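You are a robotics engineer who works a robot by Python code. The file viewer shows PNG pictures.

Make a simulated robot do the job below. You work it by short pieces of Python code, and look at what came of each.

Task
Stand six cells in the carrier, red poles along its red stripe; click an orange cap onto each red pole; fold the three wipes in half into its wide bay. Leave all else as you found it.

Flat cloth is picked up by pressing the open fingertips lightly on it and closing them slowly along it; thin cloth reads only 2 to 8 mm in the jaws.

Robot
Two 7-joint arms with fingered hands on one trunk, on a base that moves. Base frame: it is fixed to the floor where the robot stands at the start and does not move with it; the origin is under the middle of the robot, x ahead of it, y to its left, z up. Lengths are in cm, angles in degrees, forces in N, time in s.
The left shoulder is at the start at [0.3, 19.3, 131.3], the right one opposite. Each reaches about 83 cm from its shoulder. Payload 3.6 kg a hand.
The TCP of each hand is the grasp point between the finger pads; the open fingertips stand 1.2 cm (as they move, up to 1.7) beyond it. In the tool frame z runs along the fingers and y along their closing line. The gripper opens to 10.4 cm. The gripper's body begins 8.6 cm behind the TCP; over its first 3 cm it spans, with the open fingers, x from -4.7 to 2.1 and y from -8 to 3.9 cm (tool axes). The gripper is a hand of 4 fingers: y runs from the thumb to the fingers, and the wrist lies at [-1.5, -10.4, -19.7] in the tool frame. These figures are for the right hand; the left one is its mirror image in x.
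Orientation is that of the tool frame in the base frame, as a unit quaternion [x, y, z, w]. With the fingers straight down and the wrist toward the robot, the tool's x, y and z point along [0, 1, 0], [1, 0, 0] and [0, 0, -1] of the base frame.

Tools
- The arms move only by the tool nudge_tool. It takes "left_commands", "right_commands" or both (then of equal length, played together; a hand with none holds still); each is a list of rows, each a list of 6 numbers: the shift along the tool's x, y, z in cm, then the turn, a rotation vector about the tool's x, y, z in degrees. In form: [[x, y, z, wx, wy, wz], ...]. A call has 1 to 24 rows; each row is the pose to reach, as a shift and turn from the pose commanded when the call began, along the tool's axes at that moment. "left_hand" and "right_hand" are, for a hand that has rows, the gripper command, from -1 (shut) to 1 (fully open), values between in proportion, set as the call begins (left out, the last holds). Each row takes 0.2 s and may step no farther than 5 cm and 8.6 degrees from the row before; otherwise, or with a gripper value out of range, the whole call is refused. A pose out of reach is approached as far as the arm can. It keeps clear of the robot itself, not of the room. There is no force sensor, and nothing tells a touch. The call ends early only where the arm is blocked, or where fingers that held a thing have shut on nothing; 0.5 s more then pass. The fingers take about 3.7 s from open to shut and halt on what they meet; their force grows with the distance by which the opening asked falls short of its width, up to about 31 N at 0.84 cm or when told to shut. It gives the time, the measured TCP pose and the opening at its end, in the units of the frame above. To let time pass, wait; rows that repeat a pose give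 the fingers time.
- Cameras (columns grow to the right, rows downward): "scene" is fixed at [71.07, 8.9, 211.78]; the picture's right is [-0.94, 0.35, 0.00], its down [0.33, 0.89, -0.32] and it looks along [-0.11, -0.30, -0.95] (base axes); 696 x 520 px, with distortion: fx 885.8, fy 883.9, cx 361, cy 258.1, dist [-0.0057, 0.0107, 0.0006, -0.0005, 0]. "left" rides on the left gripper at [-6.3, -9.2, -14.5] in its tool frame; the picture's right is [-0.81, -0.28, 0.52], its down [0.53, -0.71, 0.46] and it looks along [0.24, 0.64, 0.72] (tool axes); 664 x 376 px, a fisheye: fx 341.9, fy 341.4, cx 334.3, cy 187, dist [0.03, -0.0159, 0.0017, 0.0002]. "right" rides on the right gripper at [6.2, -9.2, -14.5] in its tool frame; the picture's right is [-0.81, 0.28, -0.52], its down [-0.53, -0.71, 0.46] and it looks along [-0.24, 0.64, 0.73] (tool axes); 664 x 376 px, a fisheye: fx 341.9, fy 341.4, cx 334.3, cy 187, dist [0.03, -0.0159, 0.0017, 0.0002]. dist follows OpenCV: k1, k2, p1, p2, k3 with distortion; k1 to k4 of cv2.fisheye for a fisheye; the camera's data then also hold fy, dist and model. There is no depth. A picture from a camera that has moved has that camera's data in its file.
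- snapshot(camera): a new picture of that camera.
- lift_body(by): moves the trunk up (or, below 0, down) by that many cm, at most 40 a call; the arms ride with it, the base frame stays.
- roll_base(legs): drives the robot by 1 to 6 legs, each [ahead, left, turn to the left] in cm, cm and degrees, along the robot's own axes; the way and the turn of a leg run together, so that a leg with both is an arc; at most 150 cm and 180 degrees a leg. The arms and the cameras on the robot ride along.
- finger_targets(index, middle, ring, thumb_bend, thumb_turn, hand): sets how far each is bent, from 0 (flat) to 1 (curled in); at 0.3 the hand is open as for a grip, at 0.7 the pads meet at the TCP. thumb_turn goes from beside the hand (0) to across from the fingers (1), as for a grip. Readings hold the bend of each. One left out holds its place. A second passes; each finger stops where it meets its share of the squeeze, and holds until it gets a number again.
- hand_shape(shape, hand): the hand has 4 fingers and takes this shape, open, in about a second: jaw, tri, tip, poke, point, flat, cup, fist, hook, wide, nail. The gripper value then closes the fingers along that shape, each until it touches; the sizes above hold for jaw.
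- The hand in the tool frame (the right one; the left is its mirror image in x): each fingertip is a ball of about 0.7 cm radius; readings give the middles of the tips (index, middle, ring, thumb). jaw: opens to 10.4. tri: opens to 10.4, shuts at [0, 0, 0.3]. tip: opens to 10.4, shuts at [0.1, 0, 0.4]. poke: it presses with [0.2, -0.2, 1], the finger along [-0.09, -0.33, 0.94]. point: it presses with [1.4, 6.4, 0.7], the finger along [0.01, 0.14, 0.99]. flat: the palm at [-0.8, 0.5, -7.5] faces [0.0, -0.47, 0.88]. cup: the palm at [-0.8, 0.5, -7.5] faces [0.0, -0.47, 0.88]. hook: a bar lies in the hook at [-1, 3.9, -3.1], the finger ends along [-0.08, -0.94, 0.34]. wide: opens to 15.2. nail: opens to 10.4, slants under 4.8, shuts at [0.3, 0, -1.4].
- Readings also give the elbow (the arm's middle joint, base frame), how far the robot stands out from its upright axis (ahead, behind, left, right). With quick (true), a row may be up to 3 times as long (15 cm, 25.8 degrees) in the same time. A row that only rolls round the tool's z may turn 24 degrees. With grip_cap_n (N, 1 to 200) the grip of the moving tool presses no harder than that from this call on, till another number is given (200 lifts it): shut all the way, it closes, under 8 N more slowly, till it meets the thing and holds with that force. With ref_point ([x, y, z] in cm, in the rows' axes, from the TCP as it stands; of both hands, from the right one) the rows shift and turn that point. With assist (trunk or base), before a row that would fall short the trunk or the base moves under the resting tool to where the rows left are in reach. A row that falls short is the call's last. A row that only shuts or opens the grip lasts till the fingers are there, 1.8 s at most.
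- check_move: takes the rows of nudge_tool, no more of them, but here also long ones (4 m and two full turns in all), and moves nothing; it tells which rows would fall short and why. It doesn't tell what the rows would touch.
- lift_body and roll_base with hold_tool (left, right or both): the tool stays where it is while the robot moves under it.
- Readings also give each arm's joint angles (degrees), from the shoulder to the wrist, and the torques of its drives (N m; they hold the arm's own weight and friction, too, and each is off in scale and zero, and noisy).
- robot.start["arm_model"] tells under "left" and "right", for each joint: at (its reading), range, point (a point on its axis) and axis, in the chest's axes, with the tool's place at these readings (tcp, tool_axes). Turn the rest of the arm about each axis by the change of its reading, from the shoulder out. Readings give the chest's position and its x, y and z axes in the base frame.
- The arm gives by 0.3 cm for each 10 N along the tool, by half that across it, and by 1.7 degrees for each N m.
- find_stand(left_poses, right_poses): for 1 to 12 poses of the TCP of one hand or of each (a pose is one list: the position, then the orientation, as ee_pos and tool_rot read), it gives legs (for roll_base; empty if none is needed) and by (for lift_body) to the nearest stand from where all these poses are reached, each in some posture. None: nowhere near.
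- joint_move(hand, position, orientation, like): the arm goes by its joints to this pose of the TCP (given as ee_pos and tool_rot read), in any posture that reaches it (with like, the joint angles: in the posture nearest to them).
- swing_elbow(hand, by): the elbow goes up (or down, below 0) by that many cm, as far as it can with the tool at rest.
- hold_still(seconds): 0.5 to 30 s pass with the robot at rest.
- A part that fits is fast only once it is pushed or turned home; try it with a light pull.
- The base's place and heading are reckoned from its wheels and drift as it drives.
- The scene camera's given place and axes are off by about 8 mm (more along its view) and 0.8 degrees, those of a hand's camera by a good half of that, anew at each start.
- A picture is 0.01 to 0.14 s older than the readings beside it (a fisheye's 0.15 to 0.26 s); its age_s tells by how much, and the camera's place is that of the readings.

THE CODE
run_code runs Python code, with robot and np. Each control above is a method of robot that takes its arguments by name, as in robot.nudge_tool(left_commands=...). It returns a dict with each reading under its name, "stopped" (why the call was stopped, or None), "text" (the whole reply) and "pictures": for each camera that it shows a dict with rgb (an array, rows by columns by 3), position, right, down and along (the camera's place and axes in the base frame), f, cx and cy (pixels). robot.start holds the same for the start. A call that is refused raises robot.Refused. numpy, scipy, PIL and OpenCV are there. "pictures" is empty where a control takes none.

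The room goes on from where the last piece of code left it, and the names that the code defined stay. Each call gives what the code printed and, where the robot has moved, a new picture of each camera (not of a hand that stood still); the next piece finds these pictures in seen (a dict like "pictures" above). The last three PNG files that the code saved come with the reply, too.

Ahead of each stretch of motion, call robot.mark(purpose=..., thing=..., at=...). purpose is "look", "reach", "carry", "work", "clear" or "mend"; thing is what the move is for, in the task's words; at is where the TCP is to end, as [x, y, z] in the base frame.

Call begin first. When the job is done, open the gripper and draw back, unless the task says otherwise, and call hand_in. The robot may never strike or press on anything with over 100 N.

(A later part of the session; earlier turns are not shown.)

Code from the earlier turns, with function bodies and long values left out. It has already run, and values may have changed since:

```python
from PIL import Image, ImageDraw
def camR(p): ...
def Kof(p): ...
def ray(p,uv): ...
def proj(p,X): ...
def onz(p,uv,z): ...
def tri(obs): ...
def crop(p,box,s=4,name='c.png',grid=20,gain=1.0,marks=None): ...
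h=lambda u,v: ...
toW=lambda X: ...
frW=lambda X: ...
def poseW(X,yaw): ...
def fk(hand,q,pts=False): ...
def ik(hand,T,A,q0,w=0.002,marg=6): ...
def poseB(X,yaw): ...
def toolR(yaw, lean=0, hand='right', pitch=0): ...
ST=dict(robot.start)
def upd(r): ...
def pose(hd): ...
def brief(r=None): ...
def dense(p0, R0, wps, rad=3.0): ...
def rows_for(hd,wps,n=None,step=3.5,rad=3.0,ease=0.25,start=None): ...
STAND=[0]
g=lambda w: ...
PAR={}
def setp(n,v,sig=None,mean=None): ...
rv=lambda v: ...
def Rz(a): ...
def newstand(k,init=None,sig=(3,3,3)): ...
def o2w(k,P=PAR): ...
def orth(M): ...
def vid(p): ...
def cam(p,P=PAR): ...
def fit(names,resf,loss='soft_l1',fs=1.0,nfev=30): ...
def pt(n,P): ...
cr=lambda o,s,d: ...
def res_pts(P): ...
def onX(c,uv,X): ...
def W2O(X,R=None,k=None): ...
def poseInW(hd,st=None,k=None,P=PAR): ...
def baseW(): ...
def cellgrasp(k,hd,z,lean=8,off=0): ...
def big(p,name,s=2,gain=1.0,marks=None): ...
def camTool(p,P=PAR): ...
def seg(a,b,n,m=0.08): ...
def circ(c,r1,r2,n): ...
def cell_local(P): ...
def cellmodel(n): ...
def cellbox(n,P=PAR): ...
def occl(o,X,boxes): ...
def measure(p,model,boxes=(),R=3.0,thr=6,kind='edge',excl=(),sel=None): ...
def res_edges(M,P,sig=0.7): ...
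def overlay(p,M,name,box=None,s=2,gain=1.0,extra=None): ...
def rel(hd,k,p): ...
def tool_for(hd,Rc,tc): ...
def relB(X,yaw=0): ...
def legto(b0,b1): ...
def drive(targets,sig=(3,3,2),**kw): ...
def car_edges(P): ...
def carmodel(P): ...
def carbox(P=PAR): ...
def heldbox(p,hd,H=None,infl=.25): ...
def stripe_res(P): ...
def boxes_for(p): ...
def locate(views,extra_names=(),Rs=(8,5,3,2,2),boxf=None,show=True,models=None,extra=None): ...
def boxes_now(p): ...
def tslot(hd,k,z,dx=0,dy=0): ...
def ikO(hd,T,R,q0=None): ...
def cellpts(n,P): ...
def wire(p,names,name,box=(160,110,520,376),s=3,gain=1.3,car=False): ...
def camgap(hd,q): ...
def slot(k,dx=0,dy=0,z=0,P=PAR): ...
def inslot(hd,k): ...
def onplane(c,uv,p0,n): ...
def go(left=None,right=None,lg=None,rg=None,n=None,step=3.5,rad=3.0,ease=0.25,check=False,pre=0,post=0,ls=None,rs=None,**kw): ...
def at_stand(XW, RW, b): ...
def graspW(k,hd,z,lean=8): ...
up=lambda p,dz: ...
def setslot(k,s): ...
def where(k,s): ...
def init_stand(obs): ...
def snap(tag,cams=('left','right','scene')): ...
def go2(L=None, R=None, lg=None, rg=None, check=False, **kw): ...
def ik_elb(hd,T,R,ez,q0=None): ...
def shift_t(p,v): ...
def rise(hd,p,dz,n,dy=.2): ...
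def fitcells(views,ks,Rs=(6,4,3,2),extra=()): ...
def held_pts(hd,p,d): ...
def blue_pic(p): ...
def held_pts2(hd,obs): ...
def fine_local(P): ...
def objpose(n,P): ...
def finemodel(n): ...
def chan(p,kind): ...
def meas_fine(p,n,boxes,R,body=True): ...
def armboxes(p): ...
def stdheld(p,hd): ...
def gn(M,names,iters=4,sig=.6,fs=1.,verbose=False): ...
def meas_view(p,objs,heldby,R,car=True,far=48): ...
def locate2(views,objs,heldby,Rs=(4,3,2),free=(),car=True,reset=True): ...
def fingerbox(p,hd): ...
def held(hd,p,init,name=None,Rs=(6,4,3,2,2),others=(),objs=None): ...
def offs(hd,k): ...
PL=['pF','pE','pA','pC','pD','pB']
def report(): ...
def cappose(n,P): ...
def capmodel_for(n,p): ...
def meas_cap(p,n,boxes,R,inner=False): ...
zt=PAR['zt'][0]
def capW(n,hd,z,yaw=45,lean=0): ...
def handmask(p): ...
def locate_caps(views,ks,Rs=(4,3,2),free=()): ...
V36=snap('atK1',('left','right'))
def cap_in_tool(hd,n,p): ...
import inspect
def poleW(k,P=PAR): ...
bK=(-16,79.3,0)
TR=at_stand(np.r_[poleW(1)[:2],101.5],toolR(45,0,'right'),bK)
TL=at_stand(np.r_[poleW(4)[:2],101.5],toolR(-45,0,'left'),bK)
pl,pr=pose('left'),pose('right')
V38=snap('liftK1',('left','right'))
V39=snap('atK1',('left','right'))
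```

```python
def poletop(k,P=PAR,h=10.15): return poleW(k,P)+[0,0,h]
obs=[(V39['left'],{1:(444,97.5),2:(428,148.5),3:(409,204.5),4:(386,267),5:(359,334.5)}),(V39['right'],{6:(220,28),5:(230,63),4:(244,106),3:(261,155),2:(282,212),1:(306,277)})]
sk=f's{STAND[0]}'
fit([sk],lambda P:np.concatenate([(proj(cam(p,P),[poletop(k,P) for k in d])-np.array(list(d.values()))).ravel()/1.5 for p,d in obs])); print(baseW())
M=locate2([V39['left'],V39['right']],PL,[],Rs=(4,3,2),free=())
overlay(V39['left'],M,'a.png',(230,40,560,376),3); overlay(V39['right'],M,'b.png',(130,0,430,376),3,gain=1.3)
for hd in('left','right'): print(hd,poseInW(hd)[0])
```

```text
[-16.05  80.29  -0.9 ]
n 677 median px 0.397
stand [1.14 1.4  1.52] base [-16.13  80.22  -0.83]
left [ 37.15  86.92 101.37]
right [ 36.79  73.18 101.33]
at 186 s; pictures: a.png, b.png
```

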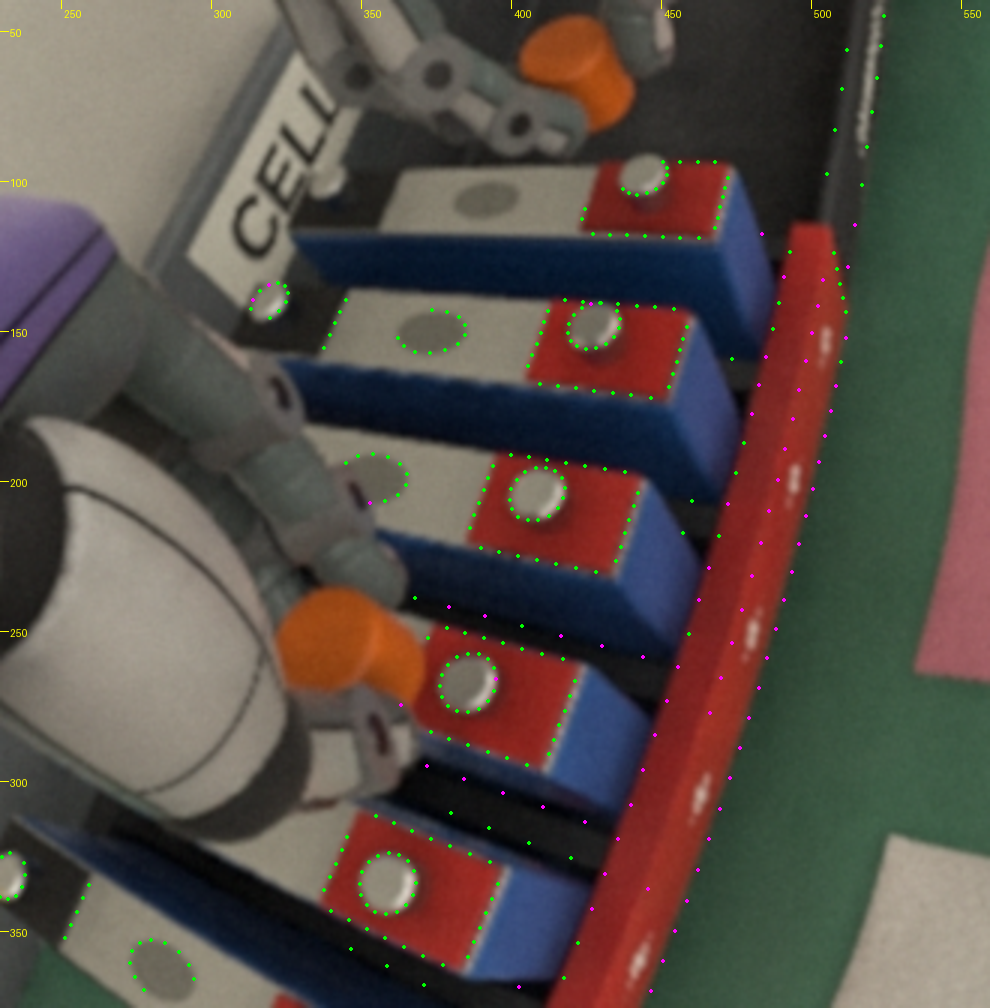

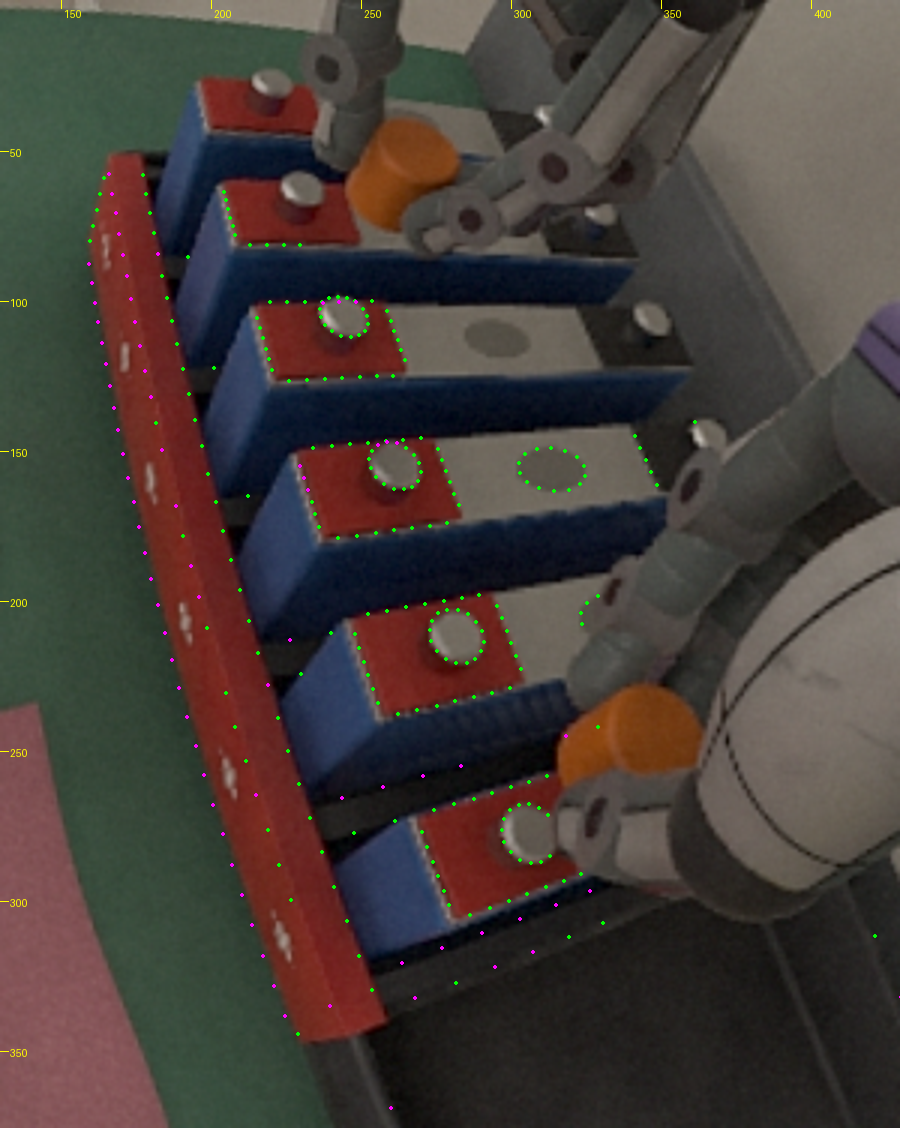

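```python
from scipy.ndimage import map_coordinates
from scipy.optimize import least_squares
def orange(p):
    im=p['rgb'].astype(float)+2; R_,G_,B_=im[...,0],im[...,1],im[...,2]
    return im
def cap_edges(p,n,Rr=3,inner=False):
    # silhouette points of cap n: the place along each normal where the colour leaves the cap's orange
    f=capmodel_for(n,p); X,T=f(PAR); c=cam(p); uv=proj(c,X); t=proj(c,X+0.01*T)-uv; t/=np.linalg.norm(t,axis=1)[:,None]; nn=np.c_[t[:,1],-t[:,0]]
    Rc,tc=cappose(n,PAR); ctr=proj(c,[tc+Rc@[0,0,.8]])[0]; nn*=np.sign(((uv-ctr)*nn).sum(1))[:,None]
    im=p['rgb'].astype(float); s=np.arange(-Rr-2,Rr+2.01,.25); out=[]
    for i in np.where(f.sil)[0]:
        P_=uv[i]+s[:,None]*nn[i]; col=np.stack([map_coordinates(im[...,j],[P_[:,1],P_[:,0]],order=1) for j in range(3)],1)
        a=col[:4].mean(0); b=col[-4:].mean(0)
        if not(a[0]>1.7*a[1] and a[1]>1.8*a[2] and a[0]>70): continue
        d=b-a
        if np.linalg.norm(d)<25: continue
        w=(col-a)@d/(d@d); k=np.where((w[:-1]<.5)&(w[1:]>=.5))[0]
        if len(k)!=1: continue
        k=k[0]; x=s[k]+.25*(.5-w[k])/(w[k+1]-w[k]); out.append((i,uv[i]+x*nn[i],nn[i],b))
    return f,out
def fit_cap(n,views,Rs=(3,2,2),tiltsig=4,excl=None,verbose=True):
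    for Rr in Rs:
        E=[(p,cam(p))+cap_edges(p,n,Rr) for p in views]; x0=PAR[n].copy()
        if excl: E=[(p,c,f,[o for o in out if not excl(p,o)]) for p,c,f,out in E]
        def res(x):
            P=dict(PAR); P[n]=x; r=[]
            for p,c,f,out in E:
                if not out: continue
                uv=proj(c,f(P)[0][[o[0] for o in out]]); r.append(((np.array([o[1] for o in out])-uv)*np.array([o[2] for o in out])).sum(1))
            return np.concatenate(r)
        def rr(x):
            r=res(x); r=np.where(r<0,-np.sqrt(np.log1p((r/.4)**2))*.4,np.sqrt(2*(np.sqrt(1+(r/.6)**2)-1))*.6)
            return np.r_[r/.35,x[3:]/tiltsig,(x[:3]-x0[:3])/.5]
        so=least_squares(rr,x0,x_scale=[.1,.1,.1,2,2]); PAR[n]=so.x
    r=res(PAR[n]); sd=np.sqrt(np.diag(np.linalg.inv(so.jac.T@so.jac)))
    if verbose: print(n,PAR[n].round(2),'sd',sd.round(2),'n',len(r),'med',np.median(abs(r)).round(2))
    return E
def show_cap(n,views,name,E=None,s=9,half=38,gain=1.2):
    ims=[]
    for p in views:
        c=cam(p); Rc,tc=cappose(n,PAR); u,v=proj(c,[tc+Rc@[0,0,.8]])[0]; box=(int(u-half),int(v-half),int(u+half),int(v+half))
        I=crop(p,box,s,name,gain=gain); d=ImageDraw.Draw(I); f=capmodel_for(n,p)
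        for uu,vv in proj(c,f(PAR)[0]):
            X=(uu-box[0]+.5)*s;Y=(vv-box[1]+.5)*s; d.ellipse([X-2,Y-2,X+2,Y+2],fill=(0,255,255))
        for pp,_,_,out in (E or []):
            if pp is p:
                for o in out:
                    X=(o[1][0]-box[0]+.5)*s;Y=(o[1][1]-box[1]+.5)*s; d.ellipse([X-2,Y-2,X+2,Y+2],fill=(255,0,255))
        ims.append(np.array(I))
    Image.fromarray(np.hstack(ims)).save(name)
def init_held(n,hd,off=(-0.05,-0.15,1.42)):
    T,R=poseInW(hd); setp(n,np.r_[T+R@np.array(off),0,0],[1,1,1,10,10])
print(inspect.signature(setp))
vs=[V39['left'],V39['right']]
for n,hd,nm in(('h1','right','a.png'),('h2','left','b.png')):
    init_held(n,hd); E=fit_cap(n,vs); show_cap(n,vs,nm,E); print(hd,cap_in_tool(hd,n,vs[0])[1])
```

```text
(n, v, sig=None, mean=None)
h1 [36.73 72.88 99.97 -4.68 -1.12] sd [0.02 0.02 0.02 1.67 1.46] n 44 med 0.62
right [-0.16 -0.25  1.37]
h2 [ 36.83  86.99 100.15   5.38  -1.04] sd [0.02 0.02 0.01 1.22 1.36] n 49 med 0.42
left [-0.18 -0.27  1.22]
at 186 s; pictures: a.png, b.png
```

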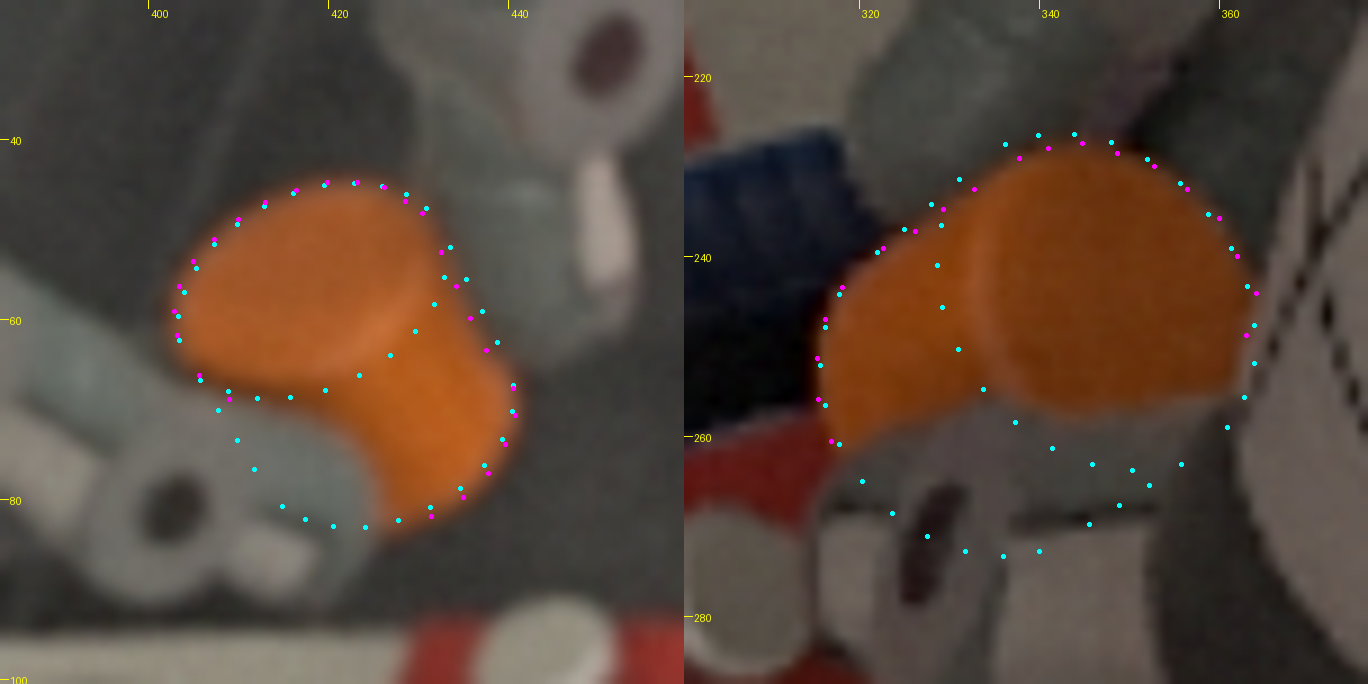

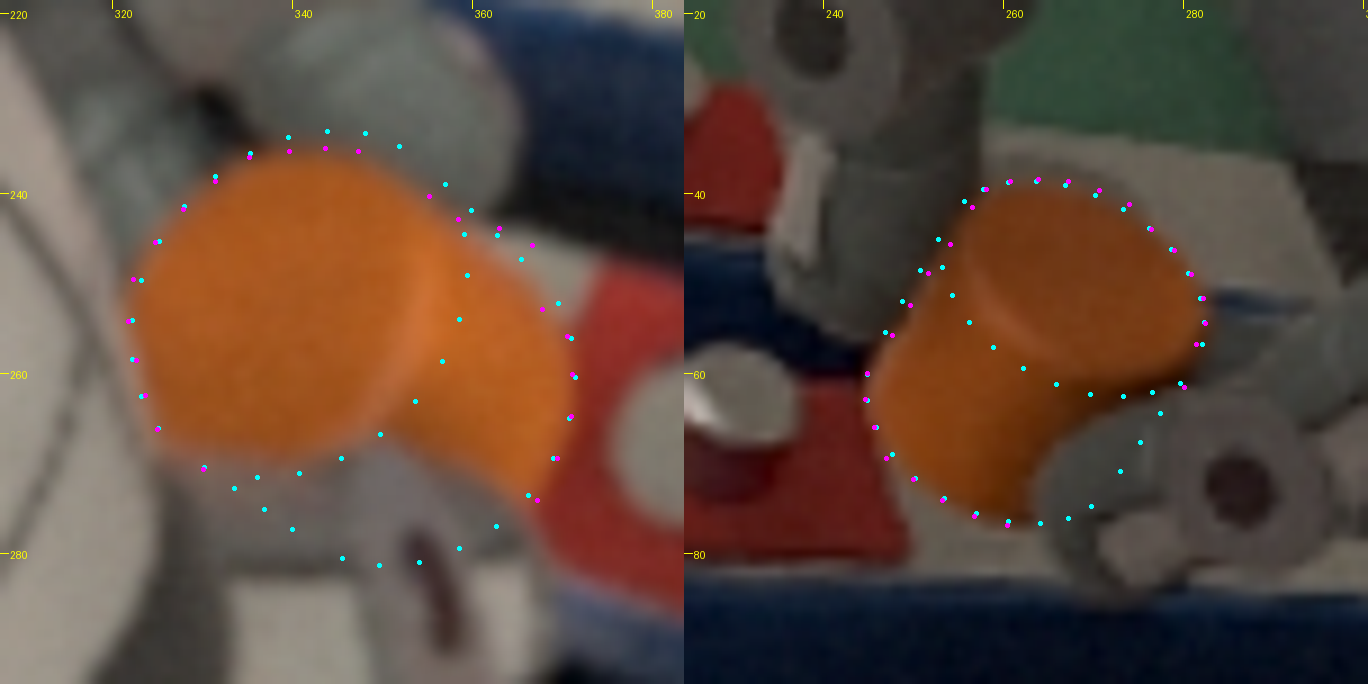

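```python
def fit_caps_joint(items,free,Rs=(3,2,2),tiltsig=4):
    for Rr in Rs:
        E=[(p,cam(p))+cap_edges(p,n,Rr) for n,views in items for p in views]
        sizes=[len(PAR[k]) for k in free]; x0=np.concatenate([PAR[k] for k in free])
        def unpack(x):
            P=dict(PAR); i=0
            for k,s in zip(free,sizes): P[k]=x[i:i+s]; i+=s
            return P
        def res(x):
            P=unpack(x); r=[]
            for p,c,f,out in E:
                if not out: continue
                uv=proj(c,f(P)[0][[o[0] for o in out]]); r.append(((np.array([o[1] for o in out])-uv)*np.array([o[2] for o in out])).sum(1))
            return np.concatenate(r)
        def rr(x):
            r=res(x); r=np.where(r<0,-np.sqrt(np.log1p((r/.4)**2))*.4,np.sqrt(2*(np.sqrt(1+(r/.6)**2)-1))*.6); P=unpack(x)
            return np.r_[r/.35,np.concatenate([P[k][3:]/tiltsig for k in free])]
        so=least_squares(rr,x0); PAR.update({k:v for k,v in unpack(so.x).items() if k in free})
    r=res(so.x); print({k:PAR[k].round(2) for k in free},len(r),np.median(abs(r)).round(2)); return E
capd_old=PAR['capd'].copy()
PAR['capd']=np.array([1.0,1.8]); init_held('h1','right'); init_held('h2','left')
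E=fit_caps_joint([('h1',vs),('h2',vs)],['capd','h1','h2'],Rs=(3,3,2,2))
show_cap('h1',vs,'a.png',E[:2]); show_cap('h2',vs,'b.png',E[2:])
for n,hd in(('h1','right'),('h2','left')): print(hd,cap_in_tool(hd,n,vs[0])[1])
show_cap('k1',[V36['right'],V36['left']],'c.png')
```

```text
{'capd': array([1.01, 1.87]), 'h1': array([36.71, 72.94, 99.78, -0.76,  1.6 ]), 'h2': array([36.81, 86.98, 99.97,  1.27,  1.38])} 93 0.25
right [-0.11 -0.22  1.55]
left [-0.2  -0.27  1.4 ]
at 186 s; pictures: a.png, b.png, c.png
```

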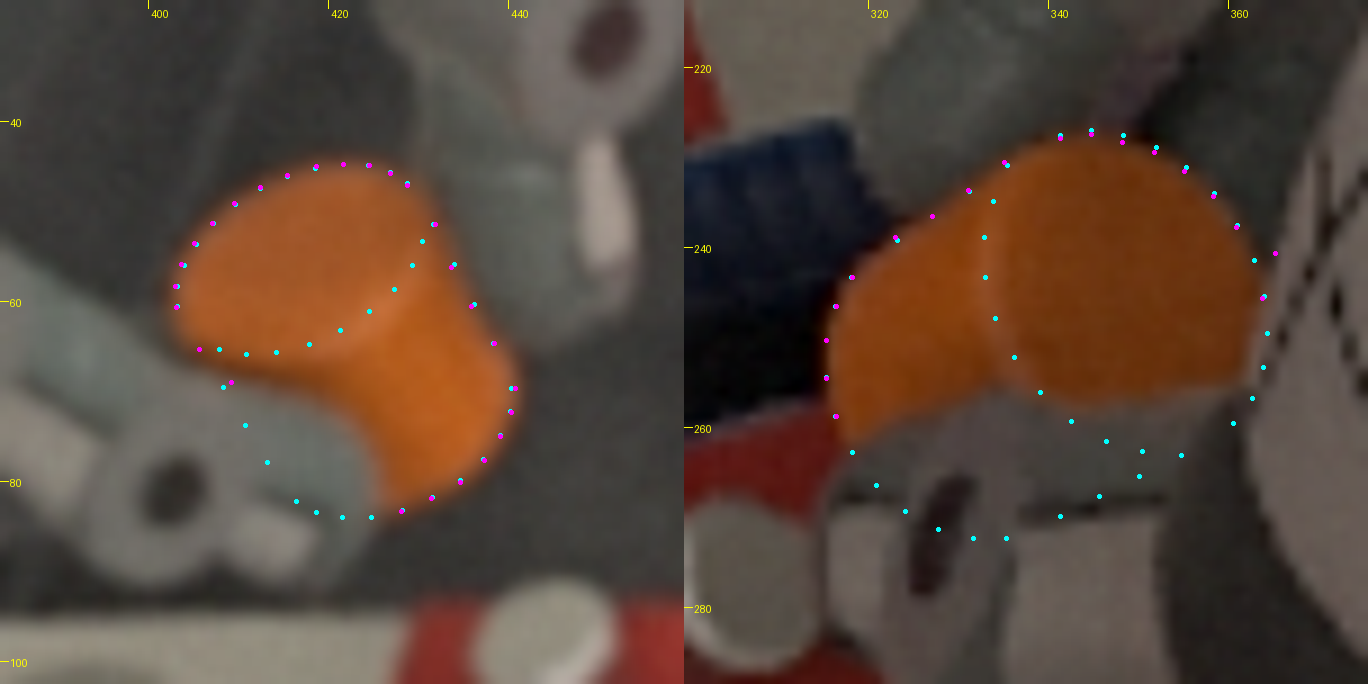

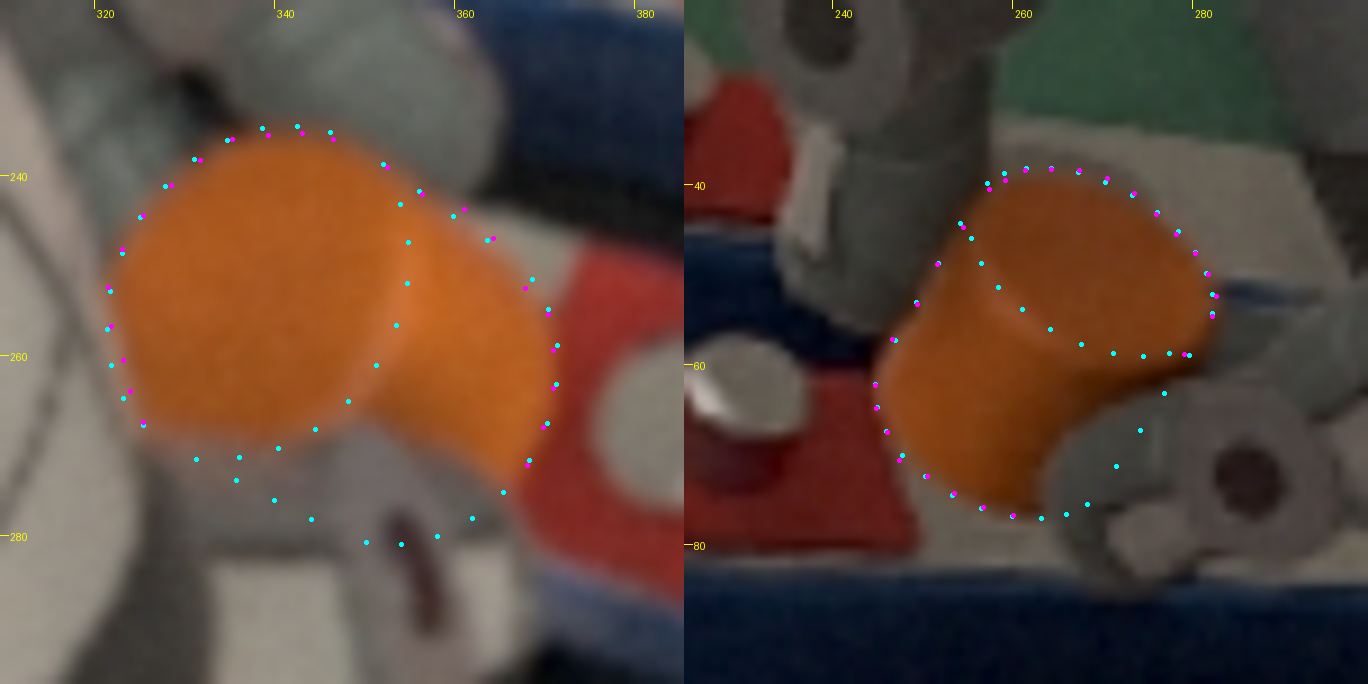

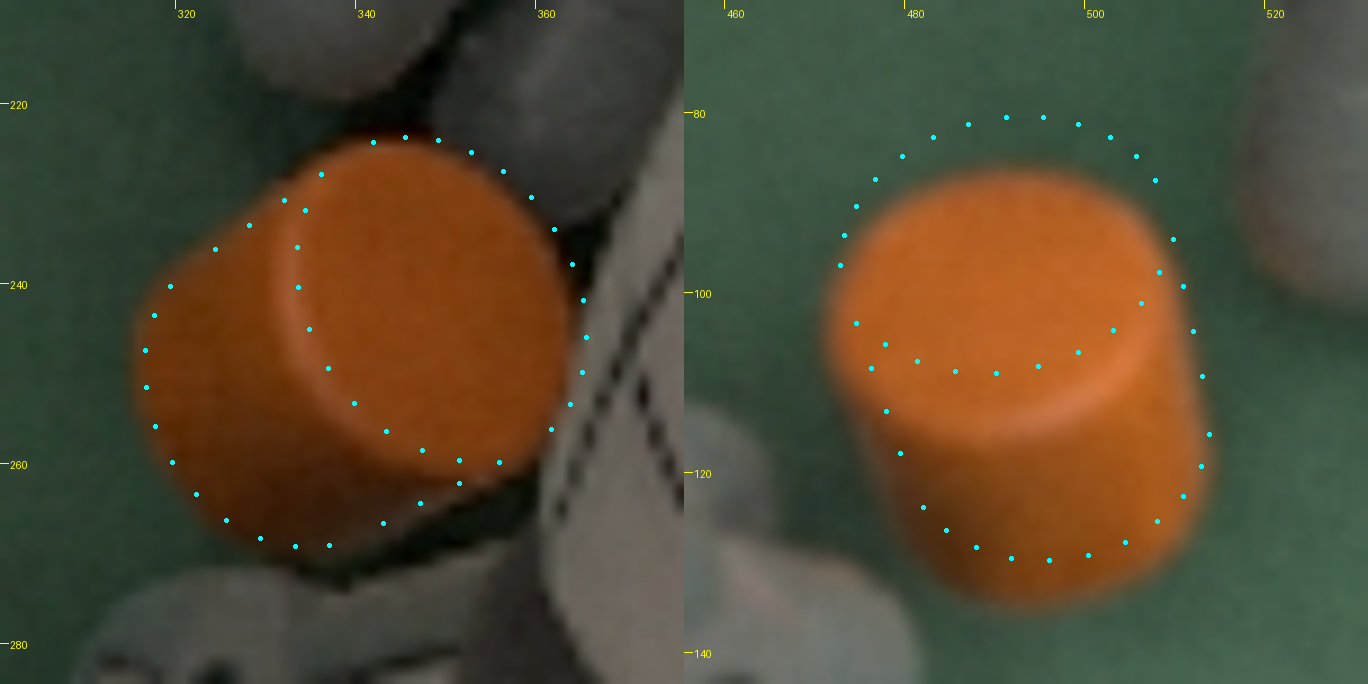

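```python
v36=[V36['left'],V36['right']]
for n,k in(('t1','k1'),('t2','k2')): setp(n,np.r_[PAR[k],zt-.2,0,0],[1,1,1,10,10])
E=fit_caps_joint([('t1',v36),('t2',v36)],['t1','t2'],Rs=(4,3,2,2),tiltsig=.2)
E=fit_caps_joint([('t1',v36),('t2',v36),('h1',vs),('h2',vs)],['capd','t1','t2','h1','h2'],Rs=(2,2),tiltsig=2)
show_cap('t1',v36,'a.png',E[:2]); show_cap('t2',v36,'b.png',E[2:4])
for n,hd in(('h1','right'),('h2','left')): print(hd,cap_in_tool(hd,n,vs[0])[1])
print(PAR['fine'],PAR['fl']); print({k:v for k,v in ST.items() if 'tip' in k or 'torq' in k})
```

```text
{'t1': array([ 6.45,  6.18, 85.43,  0.11,  0.08]), 't2': array([12.13, 16.33, 85.61,  0.15,  0.02])} 103 0.54
{'capd': array([1.08, 1.8 ]), 't1': array([ 6.47,  6.14, 85.43,  0.55,  0.27]), 't2': array([12.21, 16.35, 85.59,  1.26, -0.2 ]), 'h1': array([36.8 , 72.9 , 99.75, -0.06, -0.75]), 'h2': array([36.92, 87.  , 99.93, -0.17, -2.09])} 191 0.36
right [-0.2  -0.19  1.58]
left [-0.1  -0.21  1.44]
[3.43 7.2  1.2  0.2  1.1  0.7  0.66 5.3  1.06] [0.68]
{'left_fingertips': [[-0.84, 1.14, 0.44], [0.86, 1.1, 0.45], [2.47, -0.44, -6.63], [0.05, -1.75, 0.27]], 'left_joint torques': [15.55, 2.03, 5.46, 3.67, 0.02, 0.5, 0.12], 'right_fingertips': [[0.83, 1.11, 0.4], [-0.9, 1.31, 0.44], [-2.52, -0.55, -6.57], [-0.07, -1.54, 0.31]], 'right_joint torques': [16.42, 1.04, 8.35, 5.43, 0.11, 0.76, 0.09]}
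at 186 s; pictures: a.png, b.png
```

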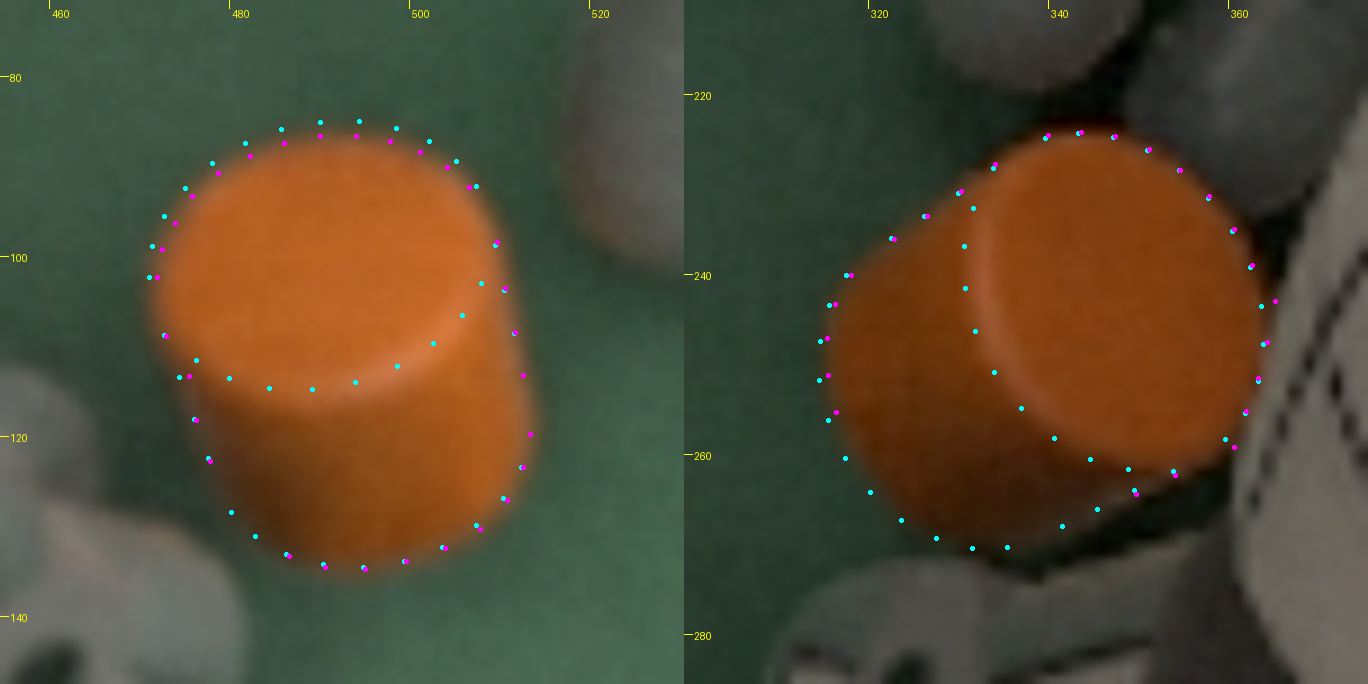

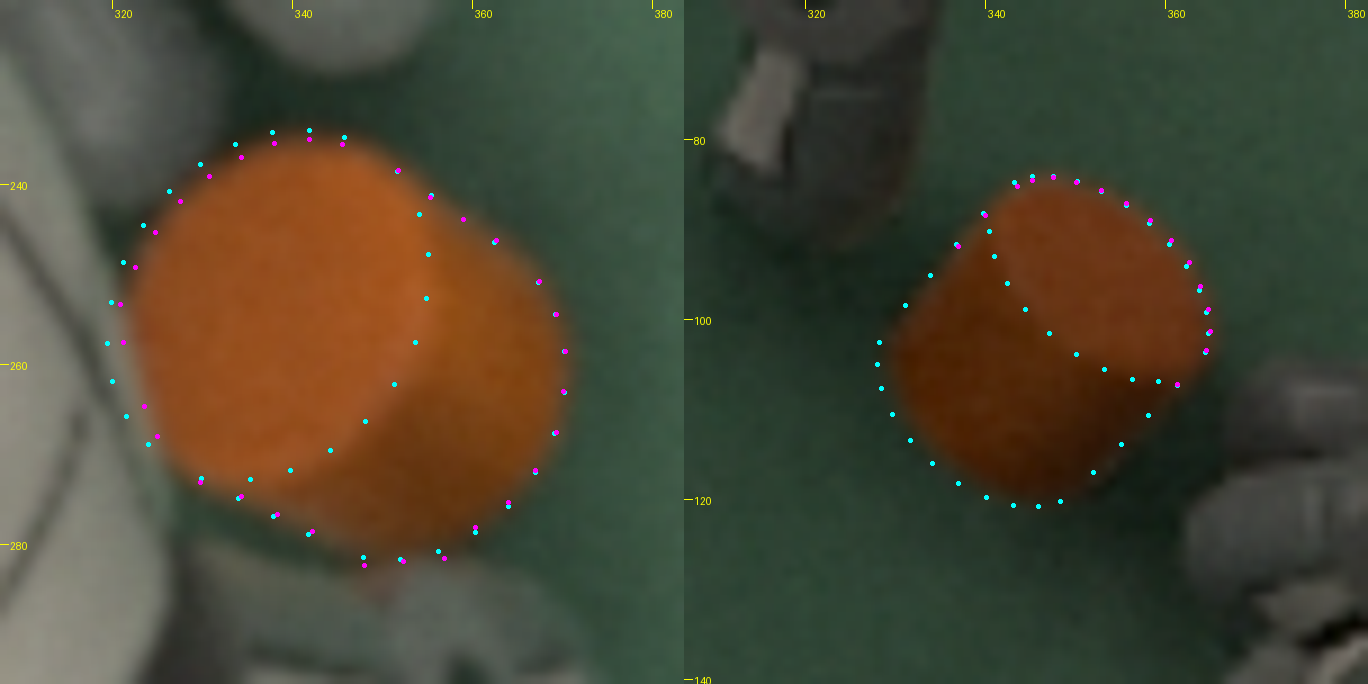

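```python
PAR['capd']=np.array([1.07,1.78])
OFF={'right':np.array([-0.16,-0.19,1.57]),'left':np.array([-0.11,-0.25,1.43])}
YAW={'right':45,'left':-45}
zcell=zt+0.68+PAR['cell'][2]; print('cell top',zcell)
def capgoal(hd,k,zb,d=(0,0)):
    R=toolR(YAW[hd],0,hd); return W2O(np.r_[poleW(k)[:2]+np.array(d),zb]-R@OFF[hd],R)
HL,HR=capgoal('left',4,97.1),capgoal('right',1,97.1)
ok=go(left=[HL],right=[HR],n=4,check=True)
if ok:
    robot.mark(purpose='carry',thing='orange caps',at=[float(x) for x in HR[0]])
    go(left=[HL],right=[HR],n=4); brief()
    V40=snap('hoverK1',('left','right')); vs=[V40['left'],V40['right']]
    M=locate2(vs,PL,[],Rs=(2,2),free=())
    for n,hd in(('h1','right'),('h2','left')): init_held(n,hd,OFF[hd])
    E=fit_caps_joint([('h1',vs),('h2',vs)],['h1','h2'],Rs=(3,2,2),tiltsig=2)
    show_cap('h1',vs,'a.png',E[:2],s=7,half=50); show_cap('h2',vs,'b.png',E[2:],s=7,half=50)
    for n,hd,k in(('h1','right',1),('h2','left',4)): print(hd,cap_in_tool(hd,n,vs[0])[1],'cap-pole',(PAR[n][:3]-poleW(k)).round(2))
```

```text
cell top 95.41209885851013
4 rows: every row is in reach
t 187.4 stopped None base [130.13, 4.8, -101.8] out [58.0, 26.0, 40.0, 40.0] chest [130.79, 6.36, 131.62] trunk [-53.7, -0.1]
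  left [125.72, -48.51, 98.9] [0.883, -0.469, 0.0, 0.004] w 1.08 q [59.0, 29.0, -55.2, 85.1, 56.9, -62.0, -1.4] elb [157.3, -25.2, 115.4]
  right [112.6, -45.57, 99.02] [0.957, 0.291, -0.001, 0.003] w 1.2 q [55.4, 28.5, -48.5, 85.6, 56.1, -65.6, -6.4] elb [94.3, -11.3, 114.1]
n 389 median px 0.901
n 489 median px 0.487
stand [1.22 1.36 1.62] base [-16.11  80.31  -0.73]
{'h1': array([36.76, 72.5 , 97.48, -1.53, -0.47]), 'h2': array([36.64, 86.31, 97.59,  3.2 ,  0.25])} 91 0.49
right [-0.23 -0.14  1.54] cap-pole [ 0.18  0.05 11.04]
left [-0.23 -0.37  1.3 ] cap-pole [-0.14  0.11 11.15]
at 187 s; pictures: scene, right, left, a.png, b.png
```

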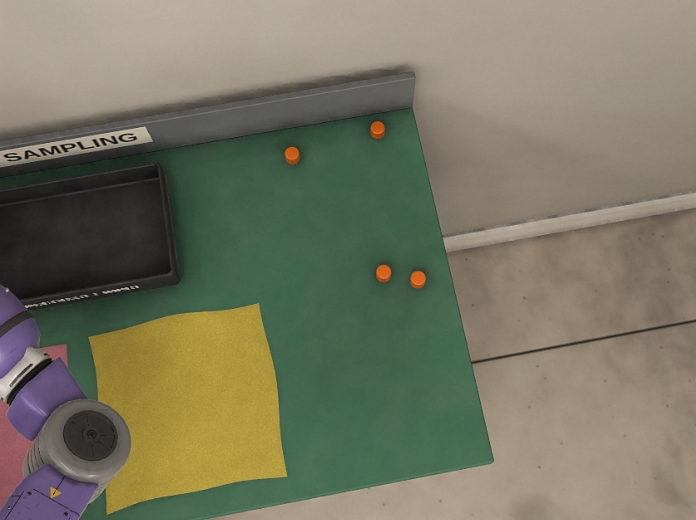

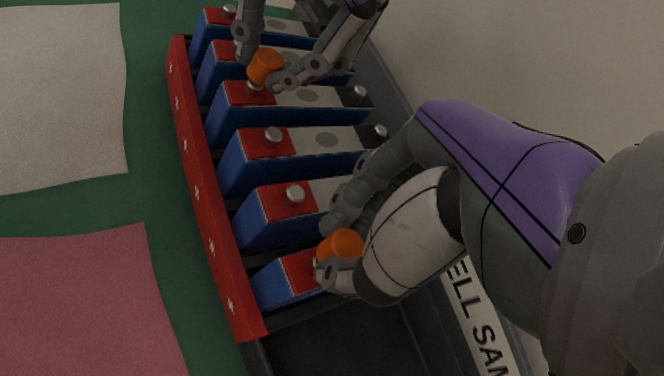

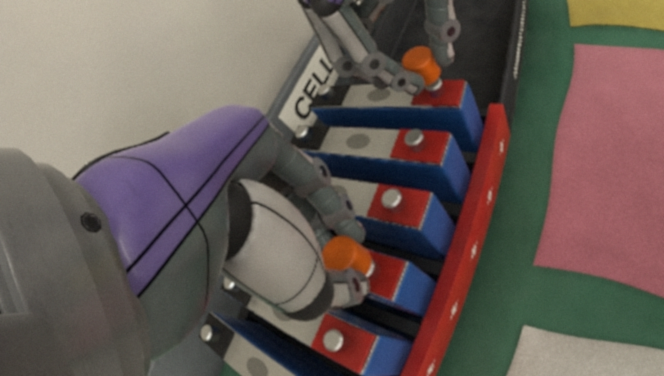

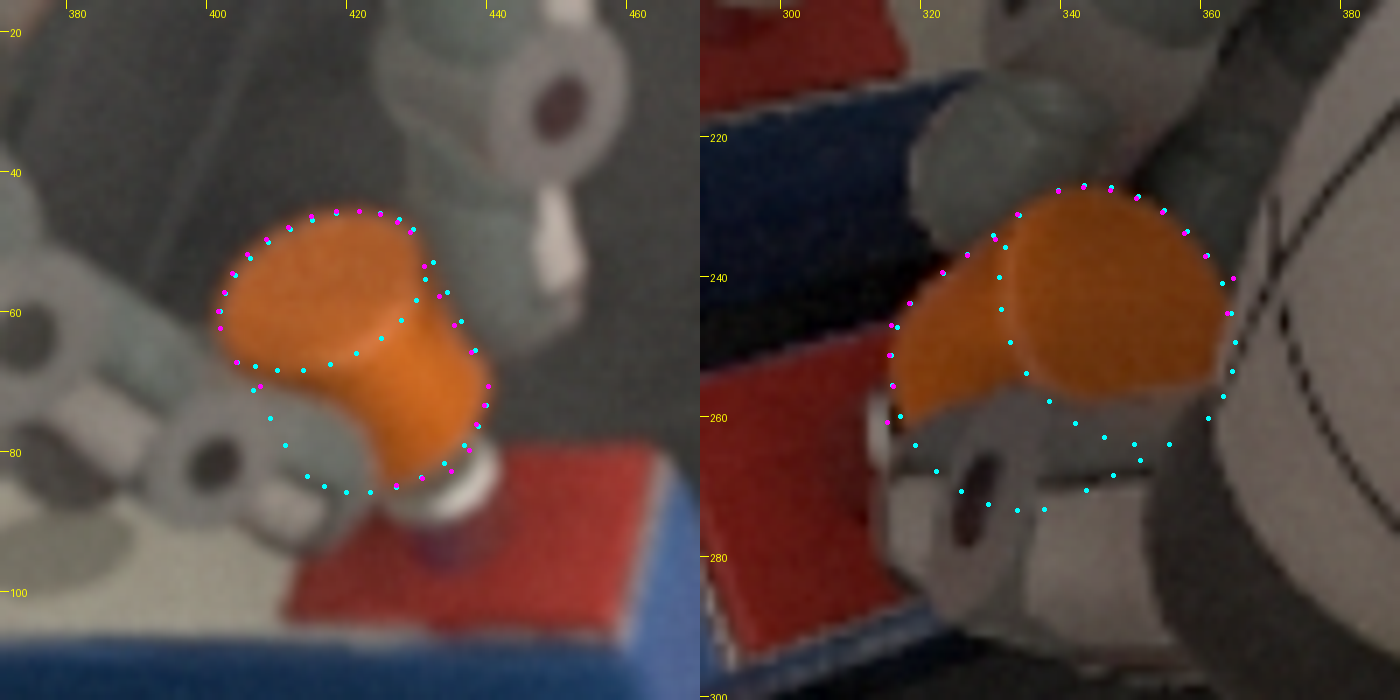

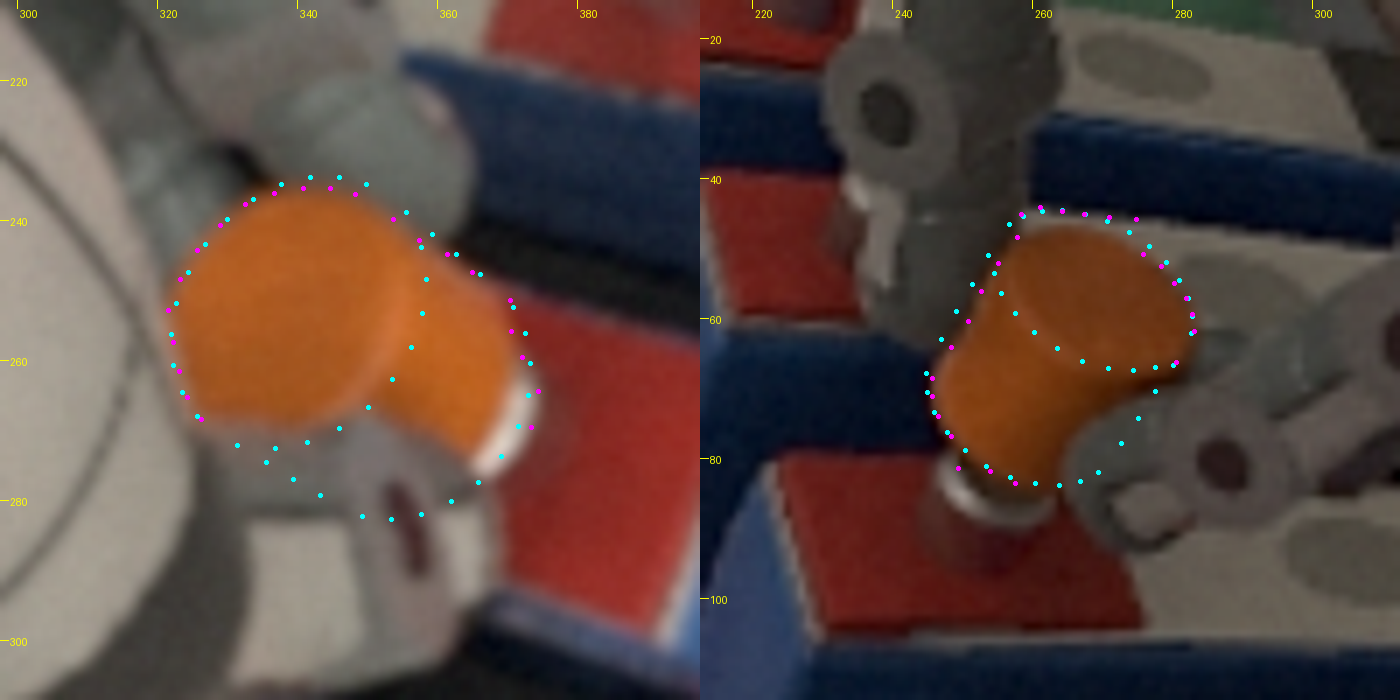

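```python
for V in (V39,V40):
    vv=[V['left'],V['right']]
    for _ in range(2): M=locate2(vv,PL,[],Rs=(2,2),free=(),car=False)
    print([PAR[f'v{vid(p)}'].round(3) for p in vv],[p.get('age_s') for p in vv])
overlay(V40['left'],M,'a.png',(230,40,560,376),3); overlay(V40['right'],M,'b.png',(130,0,430,376),3,gain=1.3)
```

```text
n 322 median px 0.236
n 447 median px 0.216
stand [1.16 1.4  1.5 ] base [-16.13  80.24  -0.85]
n 445 median px 0.223
n 445 median px 0.222
stand [1.16 1.4  1.5 ] base [-16.13  80.24  -0.85]
[array([-0.04,  0.  , -0.1 ,  0.01,  0.  , -0.03]), array([ 0.02,  0.04,  0.03, -0.03,  0.04, -0.  ])] [0.249, 0.216]
n 214 median px 0.28
n 321 median px 0.275
stand [1.28 1.3  1.59] base [-16.06  80.37  -0.76]
n 323 median px 0.266
n 323 median px 0.266
stand [1.27 1.3  1.59] base [-16.06  80.37  -0.76]
[array([-0.01, -0.02, -0.08, -0.  ,  0.02, -0.03]), array([0.04, 0.  , 0.01, 0.  , 0.03, 0.03])] [0.231, 0.198]
at 187 s; pictures: a.png, b.png
```

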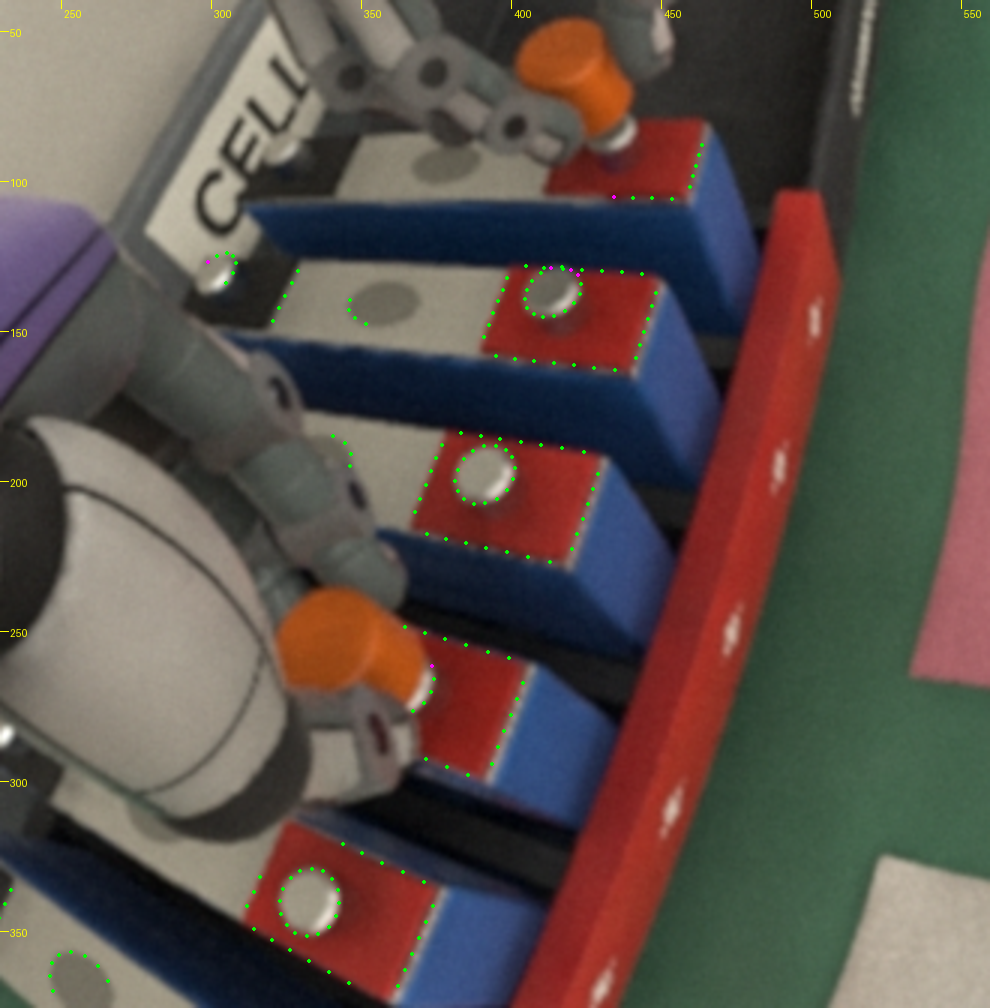

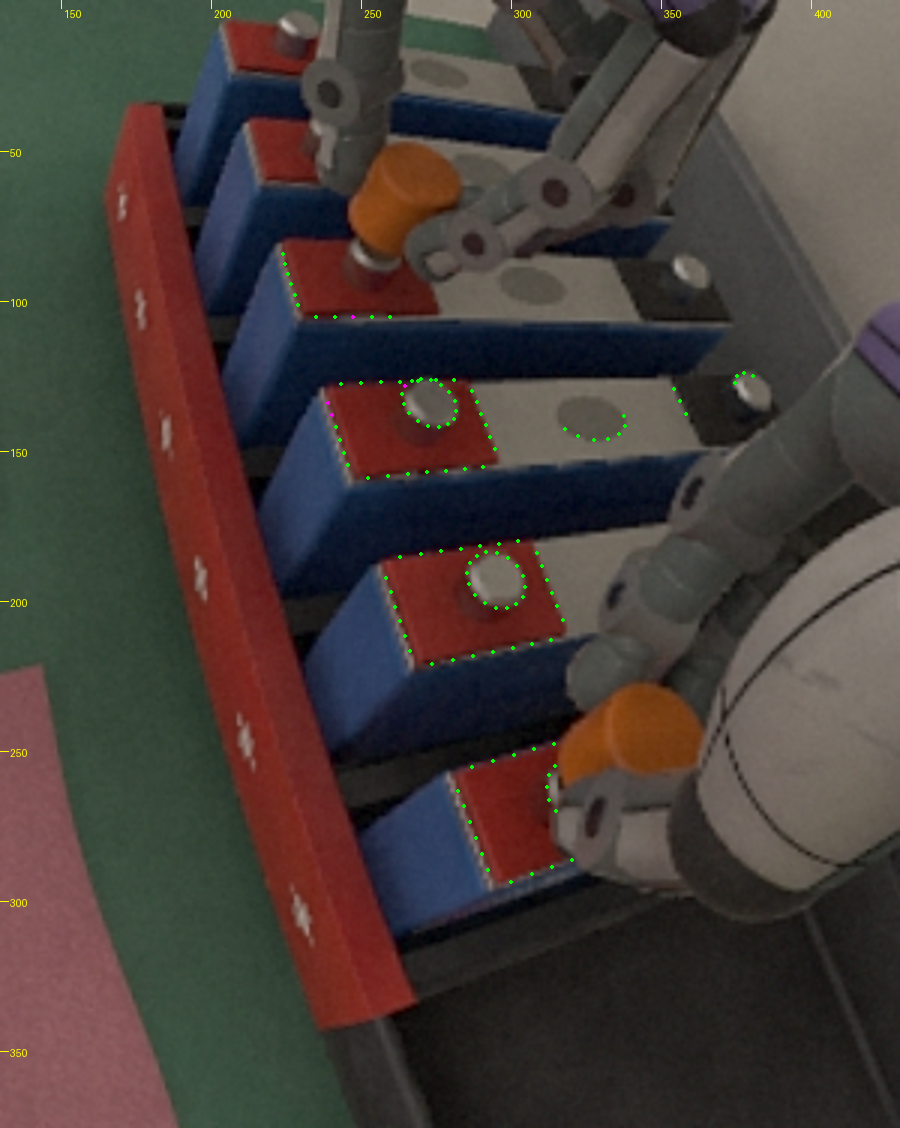

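```python
PAR['capd']=np.array([1.04,1.82])
for n,hd in(('h1','right'),('h2','left')): init_held(n,hd,OFF[hd])
E=fit_caps_joint([('h1',vs),('h2',vs)],['h1','h2'],Rs=(1,.5,.5,.5),tiltsig=1.5)
def show_cap2(n,k,views,name,E):
    show_cap(n,views,name,E,s=7,half=50); I=Image.open(name); d=ImageDraw.Draw(I)
    for j,p in enumerate(views):
        c=cam(p); Rc,tc=cappose(n,PAR); u,v=proj(c,[tc+Rc@[0,0,.8]])[0]; box=(int(u-50),int(v-50)); a=np.linspace(0,6.28,24)
        for z,col in((zcell+1.06,(255,255,0)),(zcell+.2,(0,255,0))):
            for uu,vv in proj(c,np.c_[poleW(k)[0]+.66*np.cos(a),poleW(k)[1]+.66*np.sin(a),z+0*a]):
                X=(uu-box[0]+.5)*7+700*j;Y=(vv-box[1]+.5)*7; d.ellipse([X-1.5,Y-1.5,X+1.5,Y+1.5],fill=col)
    I.save(name)
show_cap2('h1',1,vs,'a.png',E[:2]); show_cap2('h2',4,vs,'b.png',E[2:])
for n,hd,k in(('h1','right',1),('h2','left',4)): print(hd,cap_in_tool(hd,n,vs[0])[1],'cap-pole',(PAR[n][:3]-np.r_[poleW(k)[:2],zcell]).round(2))
```

```text
{'h1': array([36.73, 72.57, 97.51, -1.29,  0.83]), 'h2': array([36.82, 86.29, 97.42,  0.16,  0.81])} 82 0.21
right [-0.16 -0.19  1.51] cap-pole [0.14 0.11 2.1 ]
left [-0.19 -0.24  1.48] cap-pole [0.03 0.09 2.01]
at 187 s; pictures: a.png, b.png
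```

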